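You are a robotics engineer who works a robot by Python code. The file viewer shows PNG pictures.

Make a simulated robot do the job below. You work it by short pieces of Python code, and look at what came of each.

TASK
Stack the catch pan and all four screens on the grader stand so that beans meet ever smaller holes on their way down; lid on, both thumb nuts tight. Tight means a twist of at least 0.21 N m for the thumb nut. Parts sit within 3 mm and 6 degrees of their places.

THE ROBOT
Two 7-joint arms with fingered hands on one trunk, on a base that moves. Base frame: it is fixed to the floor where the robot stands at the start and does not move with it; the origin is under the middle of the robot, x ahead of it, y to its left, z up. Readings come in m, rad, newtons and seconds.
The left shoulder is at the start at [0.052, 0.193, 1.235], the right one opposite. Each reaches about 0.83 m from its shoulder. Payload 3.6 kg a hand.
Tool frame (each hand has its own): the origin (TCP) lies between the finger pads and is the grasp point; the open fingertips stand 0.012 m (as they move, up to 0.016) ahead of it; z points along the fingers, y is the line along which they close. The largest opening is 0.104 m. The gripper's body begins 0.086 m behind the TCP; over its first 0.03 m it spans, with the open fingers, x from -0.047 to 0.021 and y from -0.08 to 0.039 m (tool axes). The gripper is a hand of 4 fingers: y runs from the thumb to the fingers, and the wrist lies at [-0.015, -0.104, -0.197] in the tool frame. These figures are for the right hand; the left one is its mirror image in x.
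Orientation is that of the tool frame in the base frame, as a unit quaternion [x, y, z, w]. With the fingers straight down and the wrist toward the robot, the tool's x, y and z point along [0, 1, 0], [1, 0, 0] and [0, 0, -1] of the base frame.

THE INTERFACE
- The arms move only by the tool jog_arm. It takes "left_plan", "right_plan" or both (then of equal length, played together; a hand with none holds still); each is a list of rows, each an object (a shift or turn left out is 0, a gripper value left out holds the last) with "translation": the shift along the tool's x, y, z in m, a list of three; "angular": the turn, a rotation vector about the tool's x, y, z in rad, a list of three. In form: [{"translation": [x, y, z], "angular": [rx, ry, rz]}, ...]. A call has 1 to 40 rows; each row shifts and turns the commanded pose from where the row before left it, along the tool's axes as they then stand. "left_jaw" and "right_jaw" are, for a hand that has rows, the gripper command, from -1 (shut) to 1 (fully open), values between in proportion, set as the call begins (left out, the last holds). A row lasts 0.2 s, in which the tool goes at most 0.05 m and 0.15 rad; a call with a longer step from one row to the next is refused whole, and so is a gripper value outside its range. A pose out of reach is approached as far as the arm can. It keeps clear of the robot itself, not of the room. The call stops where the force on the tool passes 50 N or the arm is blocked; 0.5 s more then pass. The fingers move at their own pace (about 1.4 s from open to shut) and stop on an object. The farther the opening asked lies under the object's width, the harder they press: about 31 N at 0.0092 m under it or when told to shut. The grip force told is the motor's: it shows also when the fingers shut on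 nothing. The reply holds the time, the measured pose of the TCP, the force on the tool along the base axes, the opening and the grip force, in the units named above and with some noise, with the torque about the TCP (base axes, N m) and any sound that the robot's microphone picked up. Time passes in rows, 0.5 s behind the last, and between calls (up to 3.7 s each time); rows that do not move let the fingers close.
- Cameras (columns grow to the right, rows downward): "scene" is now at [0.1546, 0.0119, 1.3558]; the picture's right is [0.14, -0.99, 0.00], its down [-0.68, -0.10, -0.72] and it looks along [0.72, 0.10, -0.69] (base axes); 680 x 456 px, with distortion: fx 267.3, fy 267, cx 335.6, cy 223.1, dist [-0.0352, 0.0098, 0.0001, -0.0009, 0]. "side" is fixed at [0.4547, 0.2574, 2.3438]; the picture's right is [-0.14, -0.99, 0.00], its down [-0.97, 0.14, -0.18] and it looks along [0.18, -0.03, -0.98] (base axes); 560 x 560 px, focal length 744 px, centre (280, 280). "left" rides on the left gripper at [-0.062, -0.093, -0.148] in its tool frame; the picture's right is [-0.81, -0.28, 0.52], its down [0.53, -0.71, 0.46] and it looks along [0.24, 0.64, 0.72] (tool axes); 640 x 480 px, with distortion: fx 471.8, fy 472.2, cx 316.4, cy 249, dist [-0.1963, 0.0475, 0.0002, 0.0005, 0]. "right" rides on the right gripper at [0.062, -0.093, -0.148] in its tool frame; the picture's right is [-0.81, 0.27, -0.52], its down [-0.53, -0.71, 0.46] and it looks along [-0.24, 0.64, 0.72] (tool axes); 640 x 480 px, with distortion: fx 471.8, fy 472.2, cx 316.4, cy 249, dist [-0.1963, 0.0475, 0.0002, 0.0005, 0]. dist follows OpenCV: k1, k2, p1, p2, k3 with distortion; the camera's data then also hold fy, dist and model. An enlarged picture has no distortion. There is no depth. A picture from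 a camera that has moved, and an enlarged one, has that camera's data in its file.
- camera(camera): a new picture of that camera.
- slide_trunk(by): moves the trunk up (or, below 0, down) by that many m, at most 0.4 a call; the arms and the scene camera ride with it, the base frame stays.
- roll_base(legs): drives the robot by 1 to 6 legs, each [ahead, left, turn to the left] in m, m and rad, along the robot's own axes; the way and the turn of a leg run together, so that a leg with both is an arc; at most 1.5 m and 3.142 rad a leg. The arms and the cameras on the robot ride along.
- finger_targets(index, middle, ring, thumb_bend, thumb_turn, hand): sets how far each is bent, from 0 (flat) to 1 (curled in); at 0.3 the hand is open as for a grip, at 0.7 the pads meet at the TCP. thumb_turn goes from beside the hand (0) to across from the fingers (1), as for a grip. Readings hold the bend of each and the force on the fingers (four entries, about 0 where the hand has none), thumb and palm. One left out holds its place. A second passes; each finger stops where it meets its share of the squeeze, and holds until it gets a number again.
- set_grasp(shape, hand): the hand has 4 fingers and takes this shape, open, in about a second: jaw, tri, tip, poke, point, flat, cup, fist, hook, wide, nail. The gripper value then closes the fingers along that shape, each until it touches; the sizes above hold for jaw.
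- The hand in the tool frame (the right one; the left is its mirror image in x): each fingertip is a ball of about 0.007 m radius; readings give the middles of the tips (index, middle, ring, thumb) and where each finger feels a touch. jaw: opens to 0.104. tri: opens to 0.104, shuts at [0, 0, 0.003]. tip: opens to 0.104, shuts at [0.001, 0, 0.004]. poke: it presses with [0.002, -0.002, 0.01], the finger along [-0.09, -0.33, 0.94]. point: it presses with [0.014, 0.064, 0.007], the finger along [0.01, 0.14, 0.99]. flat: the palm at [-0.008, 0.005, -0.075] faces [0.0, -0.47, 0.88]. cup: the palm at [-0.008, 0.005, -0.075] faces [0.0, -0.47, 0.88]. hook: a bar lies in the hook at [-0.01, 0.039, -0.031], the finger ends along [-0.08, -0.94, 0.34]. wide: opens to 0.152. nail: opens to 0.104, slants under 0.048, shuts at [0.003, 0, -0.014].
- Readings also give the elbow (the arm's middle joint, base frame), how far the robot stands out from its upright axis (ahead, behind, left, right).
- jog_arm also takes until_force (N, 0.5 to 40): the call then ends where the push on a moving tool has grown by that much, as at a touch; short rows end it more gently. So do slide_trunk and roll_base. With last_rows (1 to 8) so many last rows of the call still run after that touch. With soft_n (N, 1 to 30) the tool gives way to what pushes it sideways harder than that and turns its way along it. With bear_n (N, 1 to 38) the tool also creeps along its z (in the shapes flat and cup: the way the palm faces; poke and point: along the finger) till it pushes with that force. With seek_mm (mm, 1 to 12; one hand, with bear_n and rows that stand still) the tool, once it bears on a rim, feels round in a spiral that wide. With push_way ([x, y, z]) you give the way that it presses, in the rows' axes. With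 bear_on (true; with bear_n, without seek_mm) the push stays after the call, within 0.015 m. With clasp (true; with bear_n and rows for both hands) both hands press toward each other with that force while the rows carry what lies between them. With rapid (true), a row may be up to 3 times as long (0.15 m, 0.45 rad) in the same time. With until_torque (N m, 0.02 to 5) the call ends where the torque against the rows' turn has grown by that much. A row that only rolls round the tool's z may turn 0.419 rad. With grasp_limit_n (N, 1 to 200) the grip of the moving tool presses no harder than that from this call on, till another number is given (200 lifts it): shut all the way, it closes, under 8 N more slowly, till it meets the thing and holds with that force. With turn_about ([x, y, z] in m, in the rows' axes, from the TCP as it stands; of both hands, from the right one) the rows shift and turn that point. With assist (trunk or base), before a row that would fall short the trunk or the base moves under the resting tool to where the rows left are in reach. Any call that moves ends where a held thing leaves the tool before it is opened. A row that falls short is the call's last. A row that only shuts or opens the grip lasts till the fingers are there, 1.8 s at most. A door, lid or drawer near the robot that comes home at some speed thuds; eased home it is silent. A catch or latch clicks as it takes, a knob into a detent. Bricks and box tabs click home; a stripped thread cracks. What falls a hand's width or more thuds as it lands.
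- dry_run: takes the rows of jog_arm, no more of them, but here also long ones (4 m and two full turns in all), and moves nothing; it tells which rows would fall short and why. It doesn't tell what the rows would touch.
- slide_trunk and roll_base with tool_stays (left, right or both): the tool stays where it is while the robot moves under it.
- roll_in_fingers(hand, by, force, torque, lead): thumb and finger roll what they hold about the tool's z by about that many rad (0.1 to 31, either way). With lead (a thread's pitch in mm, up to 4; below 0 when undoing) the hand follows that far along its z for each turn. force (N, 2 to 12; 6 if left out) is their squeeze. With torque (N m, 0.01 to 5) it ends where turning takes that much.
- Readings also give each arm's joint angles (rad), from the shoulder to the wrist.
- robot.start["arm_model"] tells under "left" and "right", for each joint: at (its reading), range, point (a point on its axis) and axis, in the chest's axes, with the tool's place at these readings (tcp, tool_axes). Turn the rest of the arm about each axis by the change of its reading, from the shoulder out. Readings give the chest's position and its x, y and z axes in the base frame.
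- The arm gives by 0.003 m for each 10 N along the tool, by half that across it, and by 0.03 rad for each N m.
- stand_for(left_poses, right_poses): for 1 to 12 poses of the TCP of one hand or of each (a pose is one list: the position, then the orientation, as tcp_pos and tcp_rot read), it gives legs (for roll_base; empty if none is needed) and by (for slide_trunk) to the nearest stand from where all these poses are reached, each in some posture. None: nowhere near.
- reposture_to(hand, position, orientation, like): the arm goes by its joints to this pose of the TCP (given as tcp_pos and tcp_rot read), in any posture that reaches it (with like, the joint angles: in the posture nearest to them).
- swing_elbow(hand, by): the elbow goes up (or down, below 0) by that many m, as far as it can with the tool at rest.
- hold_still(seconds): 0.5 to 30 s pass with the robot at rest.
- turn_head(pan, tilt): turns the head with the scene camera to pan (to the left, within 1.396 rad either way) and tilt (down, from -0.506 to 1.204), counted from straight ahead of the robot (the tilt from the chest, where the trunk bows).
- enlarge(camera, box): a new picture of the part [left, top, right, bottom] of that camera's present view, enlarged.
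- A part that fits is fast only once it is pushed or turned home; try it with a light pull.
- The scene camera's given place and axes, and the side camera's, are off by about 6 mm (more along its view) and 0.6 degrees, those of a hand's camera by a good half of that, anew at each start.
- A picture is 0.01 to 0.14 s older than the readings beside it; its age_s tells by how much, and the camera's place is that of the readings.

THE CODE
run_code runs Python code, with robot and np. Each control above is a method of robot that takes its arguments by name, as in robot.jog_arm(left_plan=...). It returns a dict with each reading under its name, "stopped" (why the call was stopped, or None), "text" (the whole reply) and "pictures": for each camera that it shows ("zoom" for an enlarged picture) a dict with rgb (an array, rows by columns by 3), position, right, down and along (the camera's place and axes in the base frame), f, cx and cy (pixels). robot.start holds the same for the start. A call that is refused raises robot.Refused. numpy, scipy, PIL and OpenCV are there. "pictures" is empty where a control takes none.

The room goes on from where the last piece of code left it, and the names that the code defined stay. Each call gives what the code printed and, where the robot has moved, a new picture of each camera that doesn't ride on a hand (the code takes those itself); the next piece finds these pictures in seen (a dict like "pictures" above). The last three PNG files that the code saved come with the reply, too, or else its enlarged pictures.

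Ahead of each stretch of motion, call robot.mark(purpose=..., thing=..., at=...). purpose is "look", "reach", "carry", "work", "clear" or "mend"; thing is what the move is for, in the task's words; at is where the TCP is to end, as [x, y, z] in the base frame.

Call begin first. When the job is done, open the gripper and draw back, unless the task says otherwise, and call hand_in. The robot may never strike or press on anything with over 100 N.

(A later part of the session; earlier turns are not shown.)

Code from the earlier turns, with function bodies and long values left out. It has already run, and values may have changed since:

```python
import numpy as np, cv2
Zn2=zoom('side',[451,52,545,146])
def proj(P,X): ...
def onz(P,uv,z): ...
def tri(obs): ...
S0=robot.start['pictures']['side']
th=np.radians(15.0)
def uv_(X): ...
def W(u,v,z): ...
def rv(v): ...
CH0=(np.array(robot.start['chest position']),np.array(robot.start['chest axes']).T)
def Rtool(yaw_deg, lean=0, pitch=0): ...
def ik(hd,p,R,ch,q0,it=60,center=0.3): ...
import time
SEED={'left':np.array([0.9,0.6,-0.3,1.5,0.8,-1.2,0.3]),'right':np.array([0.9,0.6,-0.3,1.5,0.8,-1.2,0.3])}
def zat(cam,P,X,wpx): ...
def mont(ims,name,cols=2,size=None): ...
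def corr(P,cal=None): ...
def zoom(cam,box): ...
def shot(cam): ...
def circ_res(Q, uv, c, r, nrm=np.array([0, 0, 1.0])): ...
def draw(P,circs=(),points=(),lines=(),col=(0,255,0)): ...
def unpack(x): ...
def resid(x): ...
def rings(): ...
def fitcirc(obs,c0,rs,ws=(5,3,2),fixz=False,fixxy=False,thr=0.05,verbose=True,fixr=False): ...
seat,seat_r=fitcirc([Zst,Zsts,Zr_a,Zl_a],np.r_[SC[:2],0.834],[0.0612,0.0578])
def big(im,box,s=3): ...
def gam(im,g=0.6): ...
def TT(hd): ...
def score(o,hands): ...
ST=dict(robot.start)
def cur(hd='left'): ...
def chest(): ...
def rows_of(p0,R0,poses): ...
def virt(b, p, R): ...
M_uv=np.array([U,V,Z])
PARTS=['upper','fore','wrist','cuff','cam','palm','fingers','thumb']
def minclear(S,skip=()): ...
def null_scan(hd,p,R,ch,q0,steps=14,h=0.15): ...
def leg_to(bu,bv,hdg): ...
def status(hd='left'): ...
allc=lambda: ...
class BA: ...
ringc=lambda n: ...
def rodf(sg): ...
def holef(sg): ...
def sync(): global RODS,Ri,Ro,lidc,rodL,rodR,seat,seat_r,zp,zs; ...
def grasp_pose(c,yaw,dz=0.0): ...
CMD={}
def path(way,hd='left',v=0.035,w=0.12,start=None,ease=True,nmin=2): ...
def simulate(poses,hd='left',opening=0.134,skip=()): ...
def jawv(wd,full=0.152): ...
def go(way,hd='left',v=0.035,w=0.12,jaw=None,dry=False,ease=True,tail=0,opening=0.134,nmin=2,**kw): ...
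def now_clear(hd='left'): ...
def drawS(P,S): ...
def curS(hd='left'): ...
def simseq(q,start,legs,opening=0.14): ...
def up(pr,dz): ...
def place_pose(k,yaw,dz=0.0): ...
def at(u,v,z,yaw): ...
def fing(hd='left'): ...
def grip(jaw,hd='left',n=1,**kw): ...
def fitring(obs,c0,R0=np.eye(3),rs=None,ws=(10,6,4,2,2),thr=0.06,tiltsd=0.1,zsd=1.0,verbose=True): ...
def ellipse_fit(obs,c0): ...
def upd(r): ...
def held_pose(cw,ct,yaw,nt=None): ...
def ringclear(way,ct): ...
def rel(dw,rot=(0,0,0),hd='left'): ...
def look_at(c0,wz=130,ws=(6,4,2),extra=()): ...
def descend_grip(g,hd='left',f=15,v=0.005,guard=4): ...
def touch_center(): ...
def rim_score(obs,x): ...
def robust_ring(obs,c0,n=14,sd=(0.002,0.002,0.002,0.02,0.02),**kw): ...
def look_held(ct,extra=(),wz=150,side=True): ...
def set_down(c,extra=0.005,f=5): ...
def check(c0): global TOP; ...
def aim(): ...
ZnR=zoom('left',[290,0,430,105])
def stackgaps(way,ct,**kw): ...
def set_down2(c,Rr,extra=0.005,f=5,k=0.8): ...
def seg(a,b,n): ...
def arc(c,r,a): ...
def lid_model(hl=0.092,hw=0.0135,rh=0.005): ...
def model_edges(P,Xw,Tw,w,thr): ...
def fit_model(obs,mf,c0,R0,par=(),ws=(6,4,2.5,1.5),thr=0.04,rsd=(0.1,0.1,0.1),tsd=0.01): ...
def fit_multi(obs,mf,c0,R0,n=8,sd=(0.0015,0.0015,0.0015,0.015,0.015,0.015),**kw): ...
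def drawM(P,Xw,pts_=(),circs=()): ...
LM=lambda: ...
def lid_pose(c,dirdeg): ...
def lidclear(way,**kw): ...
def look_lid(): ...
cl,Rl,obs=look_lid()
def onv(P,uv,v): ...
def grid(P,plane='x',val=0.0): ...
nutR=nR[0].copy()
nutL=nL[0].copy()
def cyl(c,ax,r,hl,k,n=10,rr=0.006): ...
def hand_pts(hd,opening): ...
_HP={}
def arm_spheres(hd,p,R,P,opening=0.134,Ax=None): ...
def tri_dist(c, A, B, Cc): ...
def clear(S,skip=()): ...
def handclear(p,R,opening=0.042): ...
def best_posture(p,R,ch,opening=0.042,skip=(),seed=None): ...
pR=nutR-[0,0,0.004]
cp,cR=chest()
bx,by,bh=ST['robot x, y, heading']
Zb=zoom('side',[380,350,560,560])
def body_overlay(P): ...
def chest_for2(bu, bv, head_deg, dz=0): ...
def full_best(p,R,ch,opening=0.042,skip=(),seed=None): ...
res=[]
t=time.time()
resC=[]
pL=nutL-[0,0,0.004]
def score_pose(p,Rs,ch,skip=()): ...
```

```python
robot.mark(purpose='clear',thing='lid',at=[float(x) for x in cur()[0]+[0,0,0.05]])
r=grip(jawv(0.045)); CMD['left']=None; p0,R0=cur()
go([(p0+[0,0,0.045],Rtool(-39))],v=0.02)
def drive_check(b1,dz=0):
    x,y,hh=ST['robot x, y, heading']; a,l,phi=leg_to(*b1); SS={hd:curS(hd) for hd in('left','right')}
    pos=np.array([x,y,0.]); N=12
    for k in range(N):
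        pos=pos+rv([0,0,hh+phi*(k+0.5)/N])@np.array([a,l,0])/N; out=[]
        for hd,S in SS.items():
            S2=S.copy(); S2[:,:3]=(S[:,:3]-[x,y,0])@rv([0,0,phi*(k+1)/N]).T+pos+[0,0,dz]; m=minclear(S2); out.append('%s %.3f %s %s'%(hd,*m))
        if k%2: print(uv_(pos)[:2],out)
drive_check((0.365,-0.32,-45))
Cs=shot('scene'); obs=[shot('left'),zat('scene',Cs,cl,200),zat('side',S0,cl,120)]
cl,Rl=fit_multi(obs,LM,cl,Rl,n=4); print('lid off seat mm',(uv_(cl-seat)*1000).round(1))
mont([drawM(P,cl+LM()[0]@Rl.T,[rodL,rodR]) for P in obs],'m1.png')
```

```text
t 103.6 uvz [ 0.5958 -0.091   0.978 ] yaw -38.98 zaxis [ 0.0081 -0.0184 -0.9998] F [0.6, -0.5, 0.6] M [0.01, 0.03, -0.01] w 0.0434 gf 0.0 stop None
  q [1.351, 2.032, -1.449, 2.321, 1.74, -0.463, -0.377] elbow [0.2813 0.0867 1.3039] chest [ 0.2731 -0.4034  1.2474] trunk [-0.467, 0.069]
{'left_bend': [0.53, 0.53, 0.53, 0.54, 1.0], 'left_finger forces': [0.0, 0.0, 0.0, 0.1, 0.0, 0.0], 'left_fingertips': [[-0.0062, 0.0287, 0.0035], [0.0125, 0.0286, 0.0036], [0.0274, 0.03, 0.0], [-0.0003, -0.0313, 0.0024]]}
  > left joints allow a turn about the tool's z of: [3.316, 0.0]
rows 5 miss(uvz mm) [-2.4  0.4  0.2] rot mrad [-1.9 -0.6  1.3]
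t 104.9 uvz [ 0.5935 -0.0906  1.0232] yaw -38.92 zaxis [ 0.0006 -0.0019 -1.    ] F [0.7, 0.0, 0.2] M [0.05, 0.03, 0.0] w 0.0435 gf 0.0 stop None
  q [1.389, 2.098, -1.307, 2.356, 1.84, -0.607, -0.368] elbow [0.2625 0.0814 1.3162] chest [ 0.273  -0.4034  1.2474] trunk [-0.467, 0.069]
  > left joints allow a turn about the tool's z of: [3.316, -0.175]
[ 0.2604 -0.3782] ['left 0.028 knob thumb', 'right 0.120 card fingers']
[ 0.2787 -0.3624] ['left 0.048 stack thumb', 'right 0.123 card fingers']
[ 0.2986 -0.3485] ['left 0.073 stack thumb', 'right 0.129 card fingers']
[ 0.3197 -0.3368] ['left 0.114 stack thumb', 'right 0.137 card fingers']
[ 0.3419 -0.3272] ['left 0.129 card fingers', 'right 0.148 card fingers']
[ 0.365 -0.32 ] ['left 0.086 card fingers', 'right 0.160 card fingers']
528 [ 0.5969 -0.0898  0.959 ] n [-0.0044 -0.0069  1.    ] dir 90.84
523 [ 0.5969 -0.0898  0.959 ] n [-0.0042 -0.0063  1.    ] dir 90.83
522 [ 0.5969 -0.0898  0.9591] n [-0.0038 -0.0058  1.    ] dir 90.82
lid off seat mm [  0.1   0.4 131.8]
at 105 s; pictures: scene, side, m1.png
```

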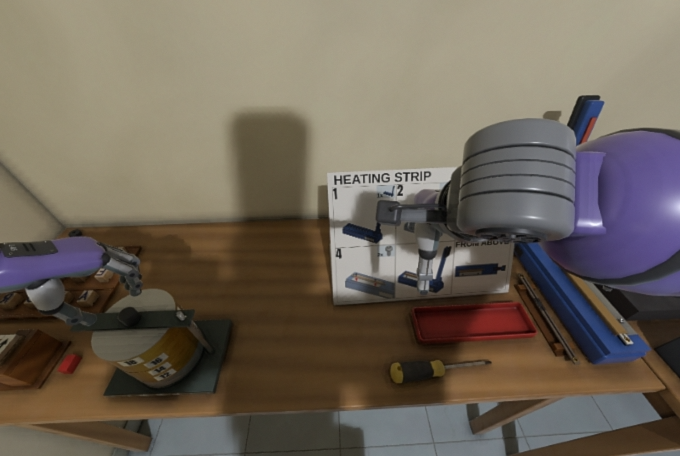

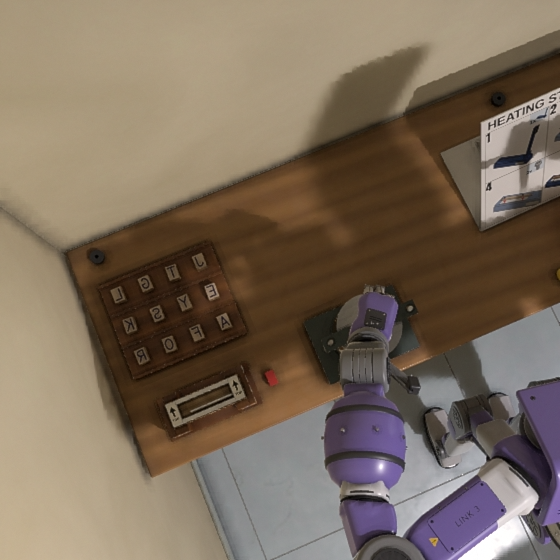

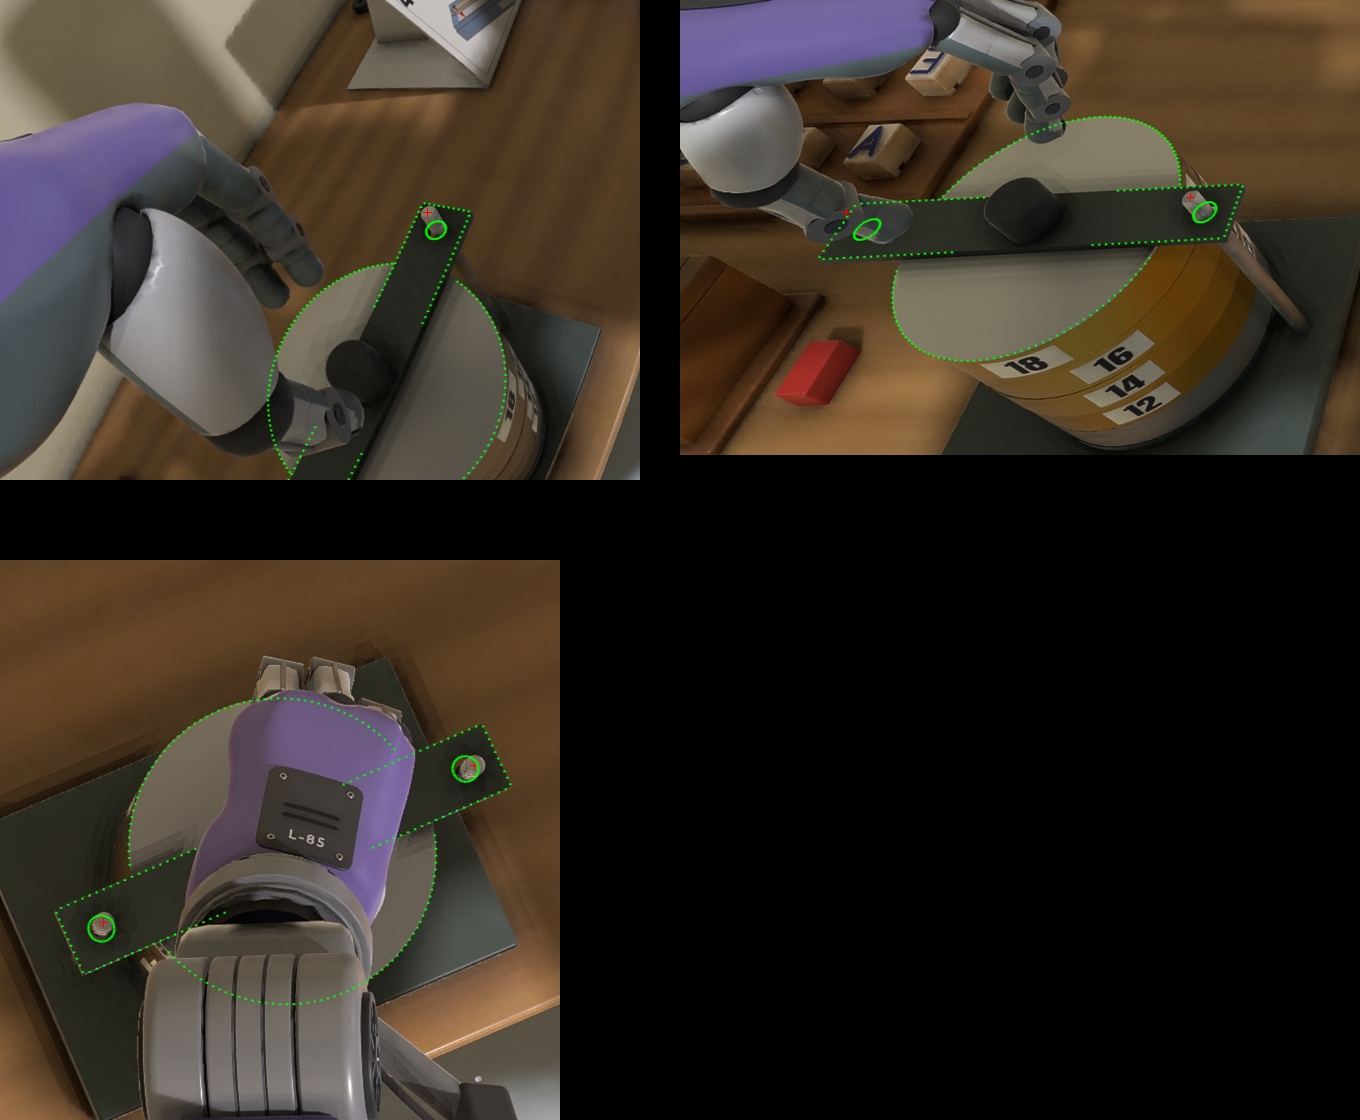

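```python
robot.mark(purpose='reach',thing='thumb nut',at=[float(x) for x in nutR-[0,0,0.001]])
r=upd(robot.roll_base(legs=[leg_to(0.362,-0.32,-45)])); CMD['left']=None; print(r['stopped']); status(); 
x,y,hh=ST['robot x, y, heading']; print('base',uv_([x,y,0]),np.degrees(hh-th))
if not r['stopped']:
    r=upd(robot.slide_trunk(by=-0.08)); print(r['stopped']); status(); now_clear(); now_clear('right')
    cp,cR=chest(); print(rv([0,0,-hh])@(cp-[x,y,0]),np.degrees(np.arcsin(-cR[2,0])),ST['stands out'])
    r=upd(robot.set_grasp(shape='tip',hand='left')); fing(); status()
Lq=shot('left'); Cq=shot('scene'); p,R=cur()
Zq=zat('scene',Cq,p+R@[0,-0.01,-0.05],200)
mont([Lq['rgb'],drawS(Zq,curS())],'m1.png')
```

```text
None
t 107.1 uvz [ 0.8236 -0.2692  1.0226] yaw -73.68 zaxis [ 0.002  0.    -1.   ] F [0.1, -1.1, 1.6] M [0.01, 0.01, -0.02] w 0.0435 gf 0.0 stop None
  q [1.388, 2.096, -1.309, 2.356, 1.84, -0.607, -0.368] elbow [0.6521 0.0621 1.3142] chest [ 0.3802 -0.3435  1.2462] trunk [-0.467, 0.069]
base [ 0.3607 -0.3189  0.    ] -44.33543911069815
None
t 108.6 uvz [ 0.8255 -0.2695  0.9429] yaw -73.79 zaxis [-0.002  0.002 -1.   ] F [0.2, -0.3, 0.5] M [0.01, -0.02, 0.01] w 0.0435 gf 0.1 stop None
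  q [1.396, 2.213, -1.251, 2.403, 1.998, -0.515, -0.52] elbow [0.6459 0.0405 1.2653] chest [ 0.3995 -0.3585  1.1638] trunk [-0.387, 0.149]
{'rodL': (0.192, 'upper'), 'rodR': (0.156, 'upper'), 'stack': (0.154, 'cam'), 'knob': (0.156, 'upper'), 'wall': (0.122, 'fingers'), 'wallL': (0.313, 'upper'), 'card': (0.089, 'fingers'), 'prop': (0.174, 'fingers')}
{'rodL': (0.54, 'cam'), 'rodR': (0.389, 'cam'), 'stack': (0.414, 'cam'), 'knob': (0.453, 'cam'), 'wall': (0.343, 'fingers'), 'wallL': (0.952, 'cam'), 'card': (0.121, 'fingers'), 'prop': (0.235, 'fingers')}
[ 0.0554 -0.0012  1.1638] 29.222333955143583 [0.489, 0.262, 0.535, 0.439]
{'left_bend': [0.31, 0.91, 0.93, 0.34, 0.98], 'left_finger forces': [0.1, 0.1, 0.0, 0.0, 0.0, 0.0], 'left_fingertips': [[-0.0003, 0.0579, 0.0018], [0.0088, -0.0033, -0.0446], [0.0249, -0.0071, -0.0522], [0.0001, -0.0593, 0.0014]]}
t 109.5 uvz [ 0.8254 -0.2694  0.9424] yaw -73.79 zaxis [-0.002  0.002 -1.   ] F [-0.1, 0.5, -0.3] M [-0.03, -0.03, 0.01] w 0.0921 gf 0.0 stop None
  q [1.396, 2.213, -1.251, 2.402, 1.997, -0.513, -0.518] elbow [0.6459 0.0405 1.2653] chest [ 0.3995 -0.3585  1.1638] trunk [-0.387, 0.149]
at 110 s; pictures: scene, side, m1.png
```

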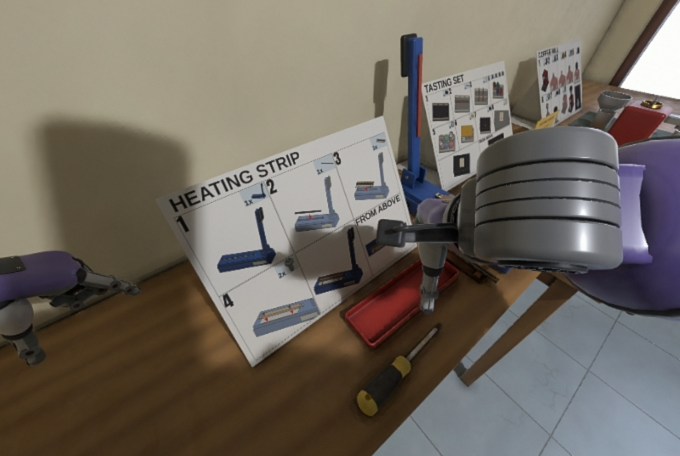

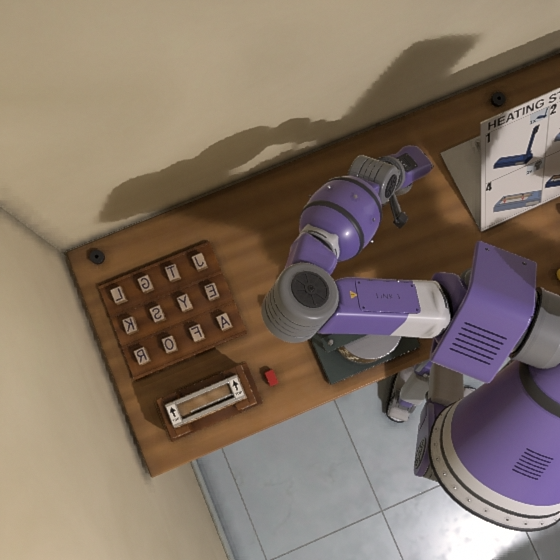

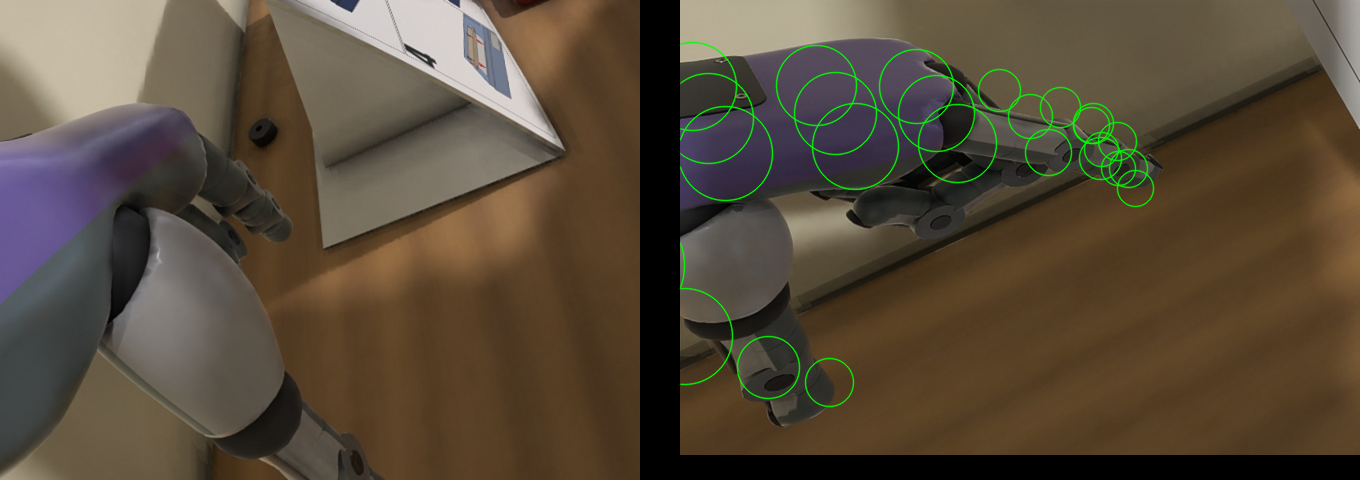

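```python
_hp_old=hand_pts
def hand_pts(hd,opening):
    H=_hp_old(hd,opening)
    if hd!='left': return H
    H=H[H[:,4]!=6]; g=opening/2+0.007
    T=[(0,g,0.003,0.008,6),(-0.003,0.85*g+0.011,-0.010,0.0085,6),(-0.007,0.62*g+0.019,-0.025,0.009,6),(-0.012,0.3*g+0.026,-0.045,0.009,6)]
    for x in(0.012,0.036): T+=[(x,0.028,-0.045,0.010,6),(x*0.92,0.022,-0.024,0.010,6),(x*0.8,0.003,-0.027,0.009,6)]
    return np.vstack([H,T])
_HP.clear()
_clear_old=clear
def clear(S,skip=()):
    o=_clear_old(S,skip); c=S[:,:3]@M_uv.T; r=S[:,3]
    d=np.hypot(tri_dist(c,(0.71,0.8),(0.885,0.8),(0.822,1.02)),np.maximum(c[:,1]+0.491,0))-r
    o['prop']=(float(d.min()),PARTS[int(S[d.argmin(),4])]); return o
def simdetail(poses,opening=0.042,q=None,every=2):
    q=np.array(ST['left_joint angles']) if q is None else q; ch=chest()
    for i,(p,R) in enumerate(poses):
        q,e,mg,P=ik('left',p,R,ch,q,it=12,center=0); o=clear(arm_spheres('left',p,R,P,opening))
        if i%every==0 or i==len(poses)-1: print(uv_(p).round(3),'e%.3f m%.2f'%(e,mg),q.round(2),'elb',uv_(P[3]).round(2),{k:(int(v[0]*1000),v[1]) for k,v in o.items() if v[0]<0.03})
    return q
print(uv_(tri([(corr(ZnR),(283,78.5)),(corr(Zn2),(286,274)),(corr(Lq),(260.5,128))])[0]))
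ZNUT=0.8013+0.0125
def nutpose(n,yaw,lean,dz=0): return (np.r_[n[:2],ZNUT+dz],Rtool(yaw,lean))
for yaw,lean in((-93,9),(-98,11)):
    g=nutpose(nutR,yaw,lean)
    way=[(W(.905,-.37,.885),Rtool(yaw+5,lean-2)),(W(.946,-.48,.855),Rtool(yaw,lean)),up(g,0.03)]
    print(yaw,lean); simdetail(path(way+[g],v=0.025)[0]); print(robot.dry_run(left_plan=path(way+[g],v=0.025)[1])['text'].split('\n')[0])
```

```text
[ 0.9534 -0.577   0.8149]
-93 9
[ 0.831 -0.275  0.938] e0.000 m0.13 [ 1.37  2.17 -1.23  2.38  1.97 -0.5  -0.5 ] elb [0.66 0.04 1.26] {}
[ 0.858 -0.302  0.919] e0.000 m0.22 [ 1.29  2.01 -1.16  2.29  1.85 -0.5  -0.45] elb [0.7  0.02 1.24] {}
[ 0.885 -0.337  0.899] e0.000 m0.33 [ 1.24  1.83 -1.07  2.18  1.73 -0.56 -0.43] elb [0.75 0.   1.2 ] {}
[ 0.908 -0.375  0.883] e0.000 m0.45 [ 1.23  1.64 -1.01  2.07  1.62 -0.65 -0.44] elb [ 0.78 -0.02  1.16] {}
[ 0.928 -0.417  0.869] e0.000 m0.57 [ 1.26  1.45 -0.97  1.94  1.53 -0.75 -0.43] elb [ 0.8  -0.05  1.12] {}
[ 0.943 -0.462  0.858] e0.000 m0.70 [ 1.31  1.27 -0.97  1.81  1.46 -0.84 -0.45] elb [ 0.82 -0.09  1.09] {'wall': (21, 'fingers')}
[ 0.949 -0.514  0.852] e0.000 m0.82 [ 1.39  1.09 -0.98  1.69  1.37 -0.91 -0.43] elb [ 0.83 -0.14  1.06] {'wall': (14, 'fingers'), 'card': (27, 'cam')}
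[ 0.953 -0.569  0.848] e0.000 m0.97 [ 1.46  0.92 -1.01  1.55  1.3  -0.95 -0.41] elb [ 0.84 -0.19  1.04] {'wall': (11, 'fingers'), 'card': (14, 'fore'), 'prop': (26, 'cam')}
[ 0.953 -0.577  0.824] e0.000 m1.02 [ 1.44  0.88 -1.02  1.49  1.28 -0.91 -0.43] elb [ 0.84 -0.2   1.03] {'wall': (10, 'fingers'), 'card': (17, 'fore'), 'prop': (17, 'cam')}
[ 0.953 -0.577  0.814] e0.000 m1.04 [ 1.42  0.87 -1.03  1.47  1.28 -0.89 -0.44] elb [ 0.83 -0.2   1.03] {'wall': (10, 'fingers'), 'card': (20, 'fore'), 'prop': (15, 'cam')}
every row is in reach
-98 11
[ 0.831 -0.275  0.938] e0.000 m0.13 [ 1.37  2.17 -1.23  2.38  1.97 -0.51 -0.51] elb [0.66 0.04 1.26] {}
[ 0.858 -0.302  0.919] e0.000 m0.23 [ 1.31  2.01 -1.17  2.29  1.87 -0.51 -0.5 ] elb [0.7  0.02 1.24] {}
[ 0.885 -0.337  0.899] e0.000 m0.34 [ 1.27  1.82 -1.1   2.17  1.77 -0.57 -0.53] elb [0.74 0.   1.2 ] {}
[ 0.908 -0.375  0.883] e0.000 m0.45 [ 1.27  1.64 -1.04  2.06  1.68 -0.65 -0.58] elb [ 0.78 -0.02  1.16] {}
[ 0.928 -0.417  0.869] e0.000 m0.58 [ 1.29  1.46 -1.01  1.93  1.59 -0.74 -0.56] elb [ 0.8  -0.05  1.12] {}
[ 0.943 -0.462  0.858] e0.000 m0.71 [ 1.34  1.28 -1.    1.81  1.51 -0.82 -0.57] elb [ 0.82 -0.09  1.09] {'wall': (18, 'wrist')}
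[ 0.949 -0.514  0.852] e0.000 m0.83 [ 1.41  1.1  -1.02  1.68  1.42 -0.89 -0.55] elb [ 0.83 -0.14  1.06] {'wall': (12, 'wrist')}
[ 0.953 -0.569  0.848] e0.000 m0.98 [ 1.48  0.93 -1.04  1.54  1.35 -0.93 -0.52] elb [ 0.84 -0.19  1.05] {'wall': (9, 'wrist'), 'card': (16, 'fore')}
[ 0.953 -0.577  0.824] e0.000 m1.03 [ 1.46  0.89 -1.06  1.48  1.34 -0.89 -0.55] elb [ 0.84 -0.2   1.04] {'wall': (8, 'wrist'), 'card': (19, 'fore'), 'prop': (24, 'cam')}
[ 0.953 -0.577  0.814] e0.000 m1.05 [ 1.44  0.88 -1.06  1.47  1.34 -0.87 -0.56] elb [ 0.84 -0.2   1.03] {'wall': (8, 'wrist'), 'card': (22, 'fore'), 'prop': (21, 'cam')}
every row is in reach
at 113 s; pictures: scene, side
```

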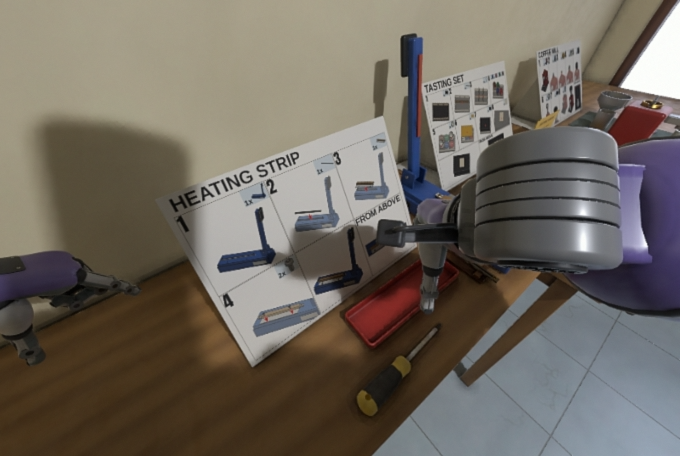

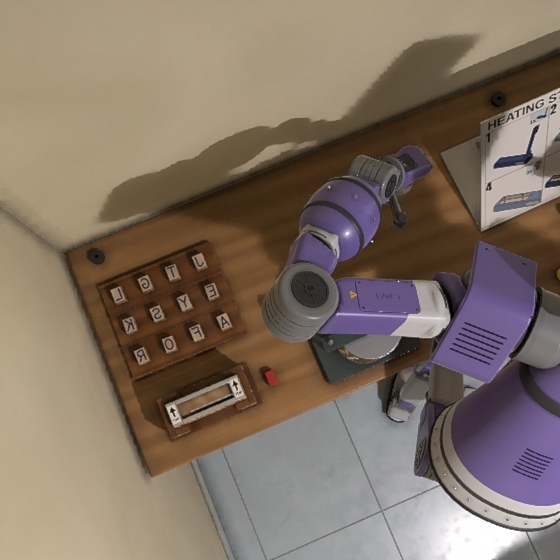

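```python
jv=lambda w:jawv(w,0.104)
yaw,lean=-93,9; g=nutpose(nutR,yaw,lean)
way=[(W(.905,-.37,.885),Rtool(yaw+5,lean-2)),(W(.944,-.48,.855),Rtool(yaw,lean))]
go(way,v=0.025,jaw=jv(0.046)); now_clear(); fing()
def nut_model(r=0.0146,rh=0.0042):
    a=np.linspace(0,2*np.pi,72,endpoint=False); parts=[arc([0,0,0],r,a),arc([0,0,0],rh,a[::2])]
    return np.vstack([p[0] for p in parts]),np.vstack([p[1] for p in parts])
L=shot('left'); Zn=zat('left',L,nutR,150); Zsd=zat('side',S0,nutR,94)
cn,Rn,parn,s=fit_model([Zn,Zsd,ZnR],nut_model,nutR,np.eye(3),par=(0.0146,0.0042),thr=0.03,rsd=(0.005,0.005,0.001)); print(uv_(cn),parn,s)
NM=lambda:nut_model(*parn)
mont([gam(drawM(P,cn+NM()[0]@Rn.T)) for P in (Zn,Zsd)]+[L['rgb'],drawS(zoom('side',[330,60,530,260]),curS())],'m1.png')
CMD['left']=None; simdetail(path([up(g,0.025),g],v=0.02)[0])
```

```text
rows 13 miss(uvz mm) [-0.3 -2.2  3.3] rot mrad [-4.1  0.8 -2.8]
t 117.9 uvz [ 0.9437 -0.4822  0.8583] yaw -93.16 zaxis [ 0.1554 -0.0127 -0.9878] F [1.0, 0.1, 0.2] M [0.02, 0.0, 0.0] w 0.0458 gf 0.1 stop None
  q [1.325, 1.211, -0.951, 1.782, 1.428, -0.867, -0.447] elbow [ 0.8242 -0.1109  1.0775] chest [ 0.3995 -0.3585  1.1638] trunk [-0.387, 0.149]
  > left joints allow a turn about the tool's z of: [2.793, -2.967]
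{'rodL': (0.174, 'upper'), 'rodR': (0.103, 'upper'), 'stack': (0.109, 'upper'), 'knob': (0.115, 'upper'), 'wall': (0.02, 'wrist'), 'wallL': (0.462, 'upper'), 'card': (0.028, 'cam'), 'prop': (0.055, 'palm')}
{'left_bend': [0.52, 0.93, 0.95, 0.53, 1.0], 'left_finger forces': [0.1, 0.0, 0.0, 0.0, 0.0, 0.1], 'left_fingertips': [[-0.0002, 0.0299, 0.0036], [0.0085, -0.0043, -0.047], [0.0256, -0.007, -0.0553], [-0.0001, -0.0315, 0.002]]}
[ 0.9535 -0.577   0.8144] [0.0149 0.004 ] 155
[ 0.945 -0.492  0.858] e0.000 m0.76 [ 1.35  1.17 -0.95  1.76  1.41 -0.89 -0.44] elb [ 0.83 -0.12  1.07] {'wall': (19, 'wrist'), 'card': (23, 'cam')}
[ 0.949 -0.536  0.856] e0.000 m0.86 [ 1.41  1.02 -0.97  1.65  1.34 -0.94 -0.41] elb [ 0.83 -0.16  1.05] {'wall': (15, 'fingers'), 'card': (25, 'fore')}
[ 0.953 -0.568  0.848] e0.000 m0.96 [ 1.45  0.92 -0.99  1.55  1.3  -0.96 -0.41] elb [ 0.84 -0.19  1.04] {'wall': (11, 'fingers'), 'card': (14, 'fore'), 'prop': (27, 'cam')}
[ 0.953 -0.577  0.835] e0.000 m1.01 [ 1.44  0.88 -1.    1.51  1.28 -0.94 -0.42] elb [ 0.84 -0.2   1.04] {'wall': (10, 'fingers'), 'card': (15, 'fore'), 'prop': (20, 'cam')}
[ 0.953 -0.577  0.814] e0.000 m1.04 [ 1.41  0.86 -1.01  1.47  1.27 -0.89 -0.44] elb [ 0.83 -0.2   1.03] {'wall': (10, 'wrist'), 'card': (20, 'fore'), 'prop': (15, 'cam')}
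at 118 s; pictures: scene, side, m1.png
```

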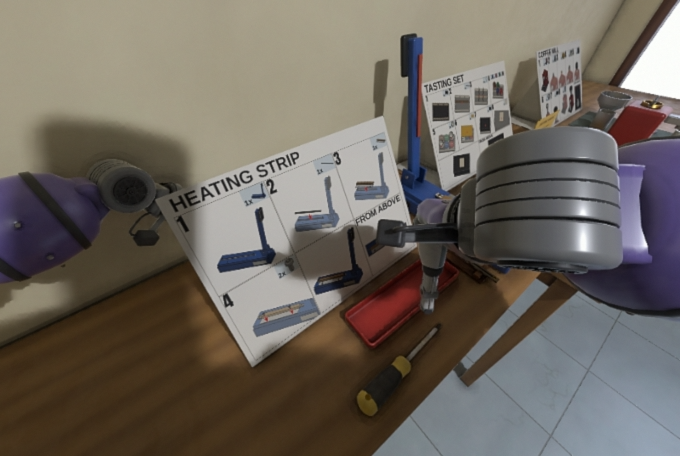

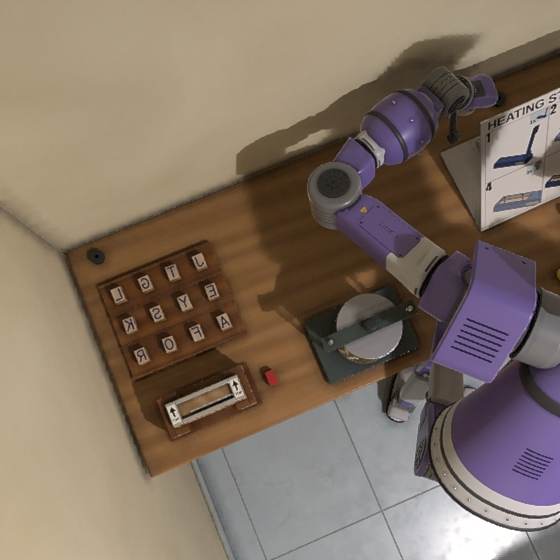

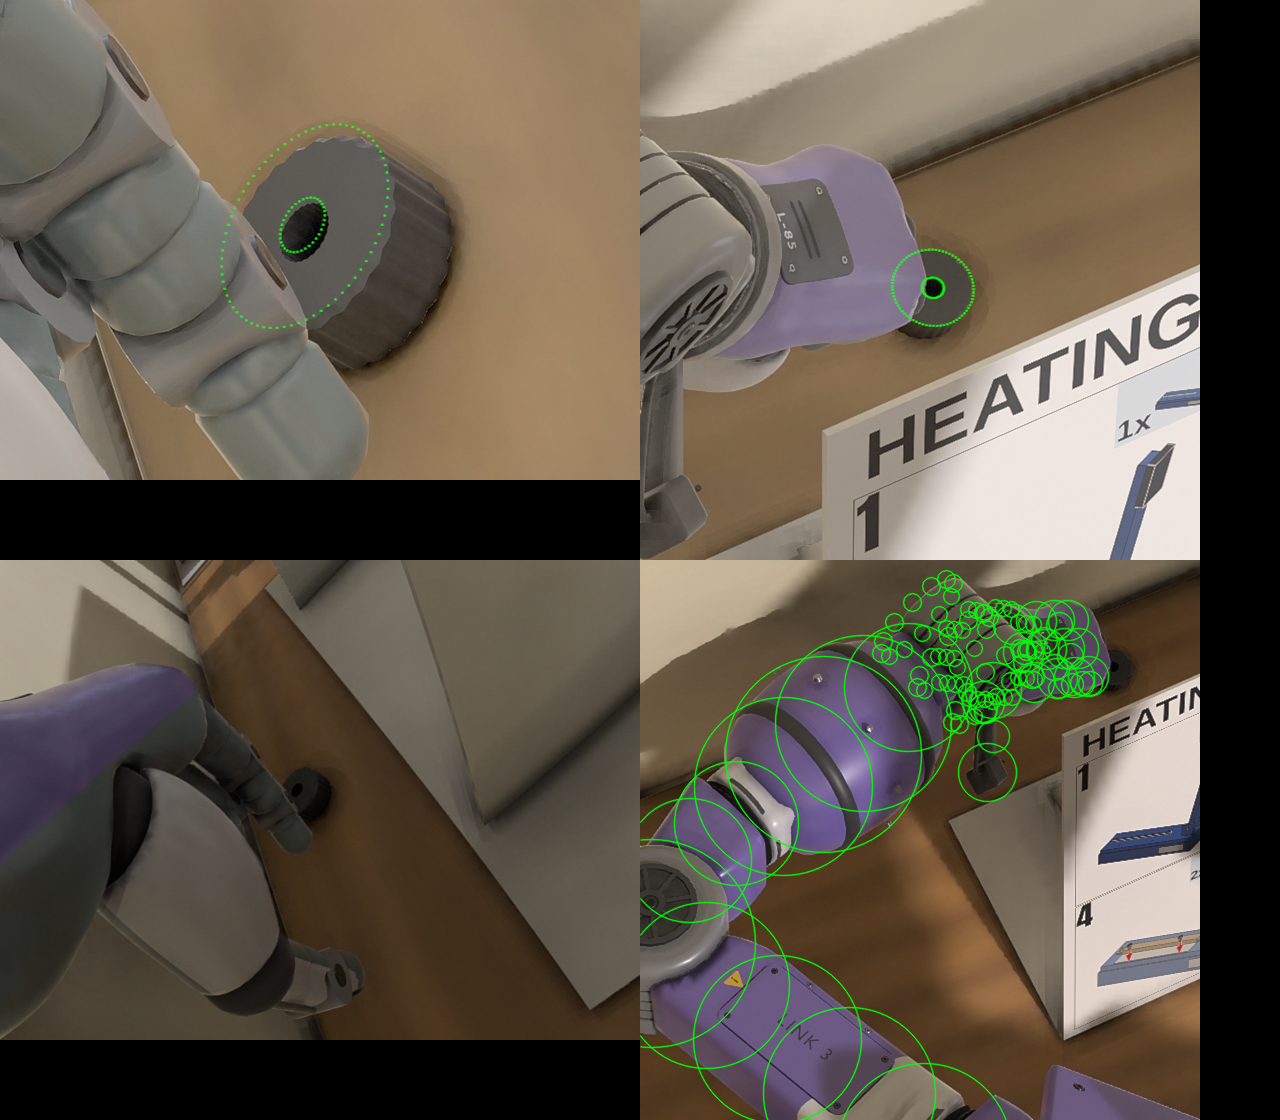

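```python
nutR=cn.copy(); g=nutpose(nutR,yaw,lean)
way=[(W(.949,-.53,.838),Rtool(yaw,lean)),up(g,0.02)]
go(way,v=0.016); now_clear(); fing()
L=shot('left'); Zn=zat('left',L,nutR,170)
cn,Rn,_,s=fit_model([Zn],NM,nutR,np.eye(3),thr=0.03,rsd=(0.002,0.002,0.001),tsd=0.002,ws=(12,8,4,2)); p,R=cur(); print(uv_(cn),s,'in tool',R.T@(cn-p))
cz=onz(corr(Zn),proj(corr(Zn),cn)[0],nutR[2]); print(uv_(cz))
mont([gam(drawM(Zn,cn+NM()[0]@Rn.T)),L['rgb'],zoom('side',[400,30,560,190])['rgb']],'m1.png')
```

```text
rows 9 miss(uvz mm) [ 0.1  2.9 -1.8] rot mrad [ 4.8 -2.8  6.1]
t 119.9 uvz [ 0.9536 -0.5741  0.832 ] yaw -92.65 zaxis [ 0.159  -0.0025 -0.9873] F [0.3, 0.3, 0.0] M [-0.03, -0.03, 0.01] w 0.0458 gf 0.1 stop None
  q [1.449, 0.892, -1.03, 1.51, 1.281, -0.92, -0.41] elbow [ 0.8372 -0.2011  1.0396] chest [ 0.3989 -0.3593  1.1645] trunk [-0.387, 0.149]
  > left joints allow a turn about the tool's z of: [1.396, -2.269]
{'rodL': (0.201, 'upper'), 'rodR': (0.101, 'upper'), 'stack': (0.112, 'upper'), 'knob': (0.131, 'upper'), 'wall': (0.011, 'fingers'), 'wallL': (0.556, 'upper'), 'card': (0.016, 'fore'), 'prop': (0.02, 'cam')}
{'left_bend': [0.52, 0.93, 0.95, 0.53, 1.0], 'left_finger forces': [0.0, 0.1, 0.0, 0.1, 0.0, 0.0], 'left_fingertips': [[-0.0002, 0.0299, 0.0036], [0.0085, -0.0043, -0.047], [0.0256, -0.007, -0.0553], [-0.0001, -0.0315, 0.002]]}
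[ 0.9542 -0.5765  0.8133] 53 in tool [-0.0023  0.0025  0.0186]
[ 0.9536 -0.5758  0.8144]
at 120 s; pictures: scene, side, m1.png
```

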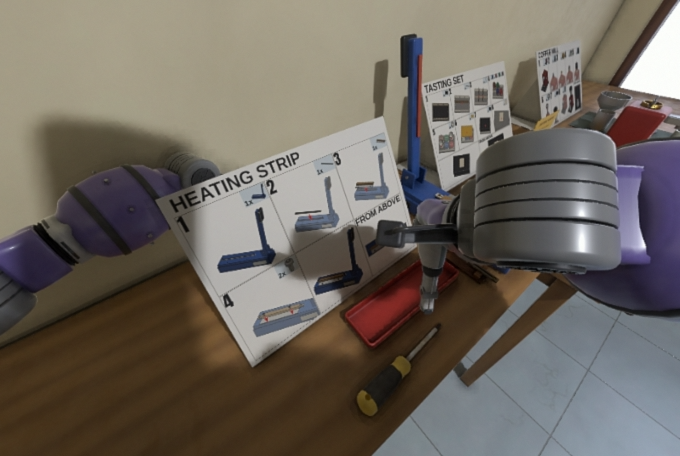

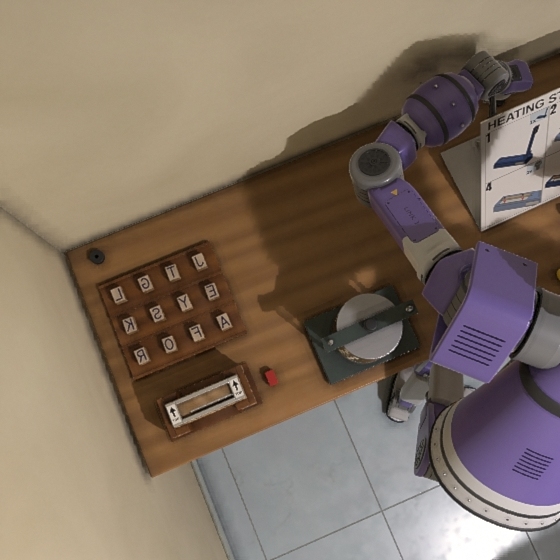

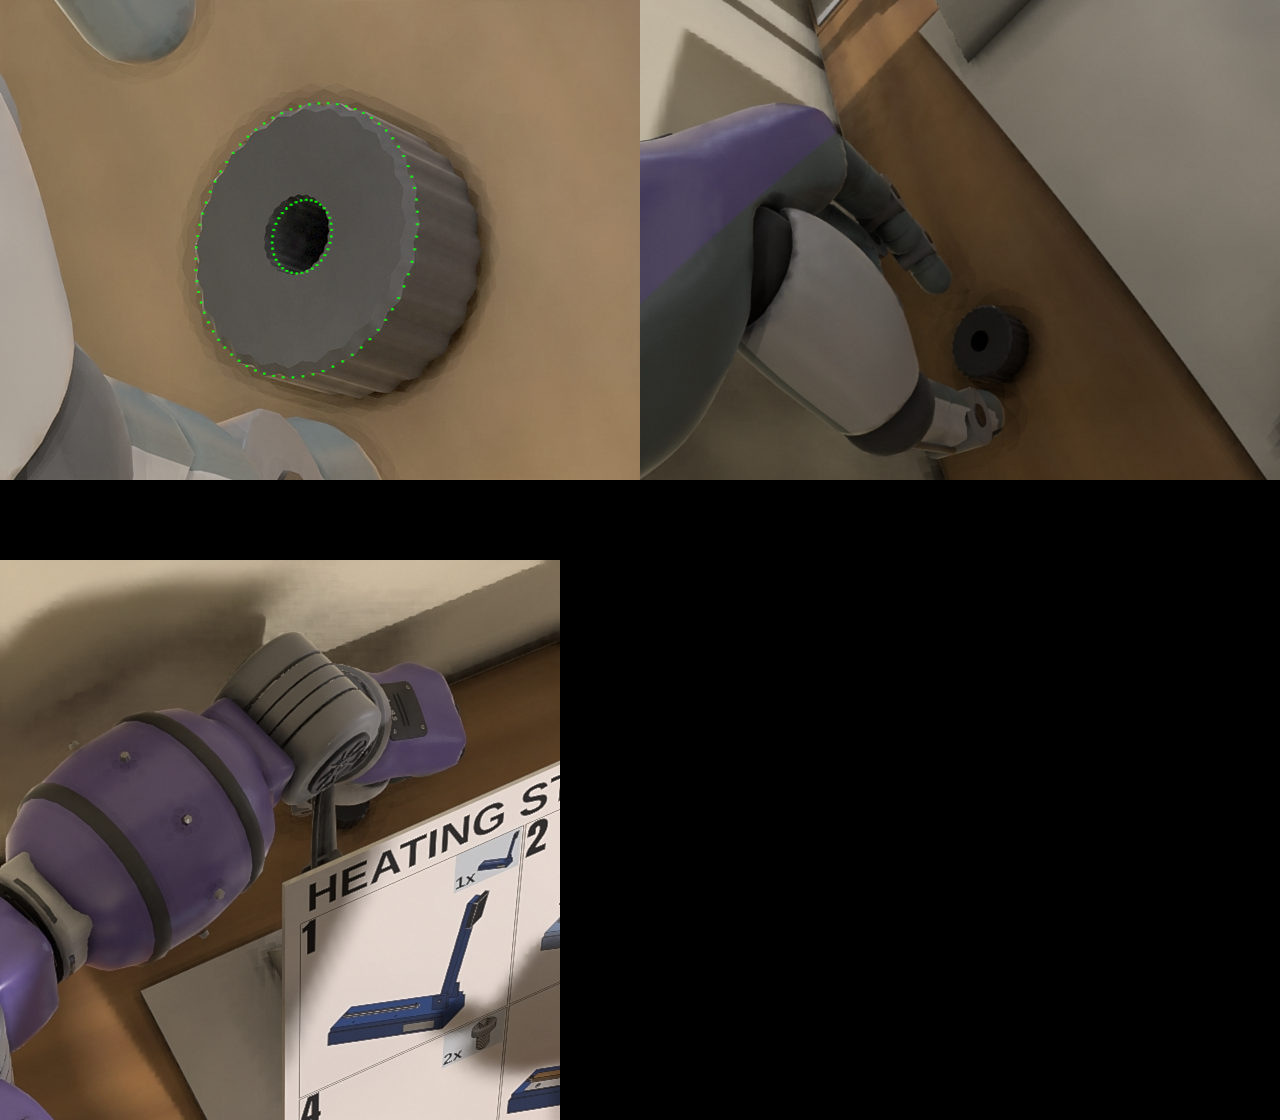

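```python
ZNUT=0.8125
g=(W(0.9531,-0.5762,ZNUT),Rtool(yaw,lean))
CMD['left']=None; p0,R0=cur()
r=go([(np.r_[g[0][:2],p0[2]-0.005],g[1]),g],v=0.004,ease=False,until_force=3); fing(); now_clear()
if not r['stopped']: grip(-1,grasp_limit_n=12,n=3)
L=shot('left'); Zn=zat('left',L,nutR,170); p,R=cur()
cn,Rn,_,s=fit_model([Zn],NM,cz,np.eye(3),thr=0.03,rsd=(0.002,0.002,0.001),tsd=0.002,ws=(12,8,4,2)); print(uv_(cn),s,'in tool',R.T@(cn-p))
mont([gam(drawM(Zn,cn+NM()[0]@Rn.T,[p+R@np.array(t) for t in ST['left_fingertips']])),L['rgb']],'m1.png')
```

```text
rows 5 miss(uvz mm) [ 0.3 -0.4  1.3] rot mrad [-4.   2.8 -0.8]
t 121.4 uvz [ 0.9534 -0.5766  0.8138] yaw -93.05 zaxis [ 0.1535 -0.0122 -0.9881] F [0.2, 0.4, -0.5] M [-0.01, -0.02, -0.01] w 0.0458 gf 0.1 stop None
  q [1.419, 0.871, -1.031, 1.473, 1.286, -0.88, -0.449] elbow [ 0.8357 -0.2016  1.0314] chest [ 0.3988 -0.3592  1.1645] trunk [-0.387, 0.149]
  > left joints allow a turn about the tool's z of: [1.396, -3.316]
{'left_bend': [0.52, 0.93, 0.95, 0.53, 1.0], 'left_finger forces': [0.0, 0.0, 0.0, 0.0, 0.5, 0.0], 'left_fingertips': [[-0.0002, 0.0299, 0.0036], [0.0085, -0.0043, -0.047], [0.0256, -0.007, -0.0553], [-0.0001, -0.0315, 0.002]], 'left_touch': [None, None, None, [-0.0035, -0.0349, 0.0126]]}
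{'rodL': (0.2, 'upper'), 'rodR': (0.099, 'upper'), 'stack': (0.109, 'upper'), 'knob': (0.129, 'upper'), 'wall': (0.011, 'fingers'), 'wallL': (0.559, 'upper'), 'card': (0.021, 'fore'), 'prop': (0.016, 'cam')}
t 123.5 uvz [ 0.9538 -0.5763  0.8137] yaw -93.05 zaxis [ 0.1535 -0.0122 -0.9881] F [-0.5, 0.6, -0.2] M [-0.03, 0.0, 0.02] w 0.0271 gf 5.8 stop None
  q [1.419, 0.871, -1.031, 1.473, 1.286, -0.88, -0.45] elbow [ 0.8357 -0.2016  1.0314] chest [ 0.3989 -0.3592  1.1645] trunk [-0.387, 0.149]
{'left_bend': [0.61, 0.99, 1.0, 0.59, 1.0], 'left_finger forces': [5.1, 0.0, 0.1, 0.0, 5.0, 0.0], 'left_fingertips': [[0.0006, 0.0187, 0.0039], [0.009, -0.0029, -0.0563], [0.025, -0.0056, -0.0634], [-0.0001, -0.0206, 0.0036]], 'left_touch': [[-0.0013, 0.0138, 0.0034], None, None, [0.0007, -0.0158, 0.0032]]}
  > left joints allow a turn about the tool's z of: [1.396, -3.316]
[ 0.9536 -0.5765  0.8143] 43 in tool [-0.0002  0.0002 -0.0006]
at 124 s; pictures: scene, side, m1.png
```

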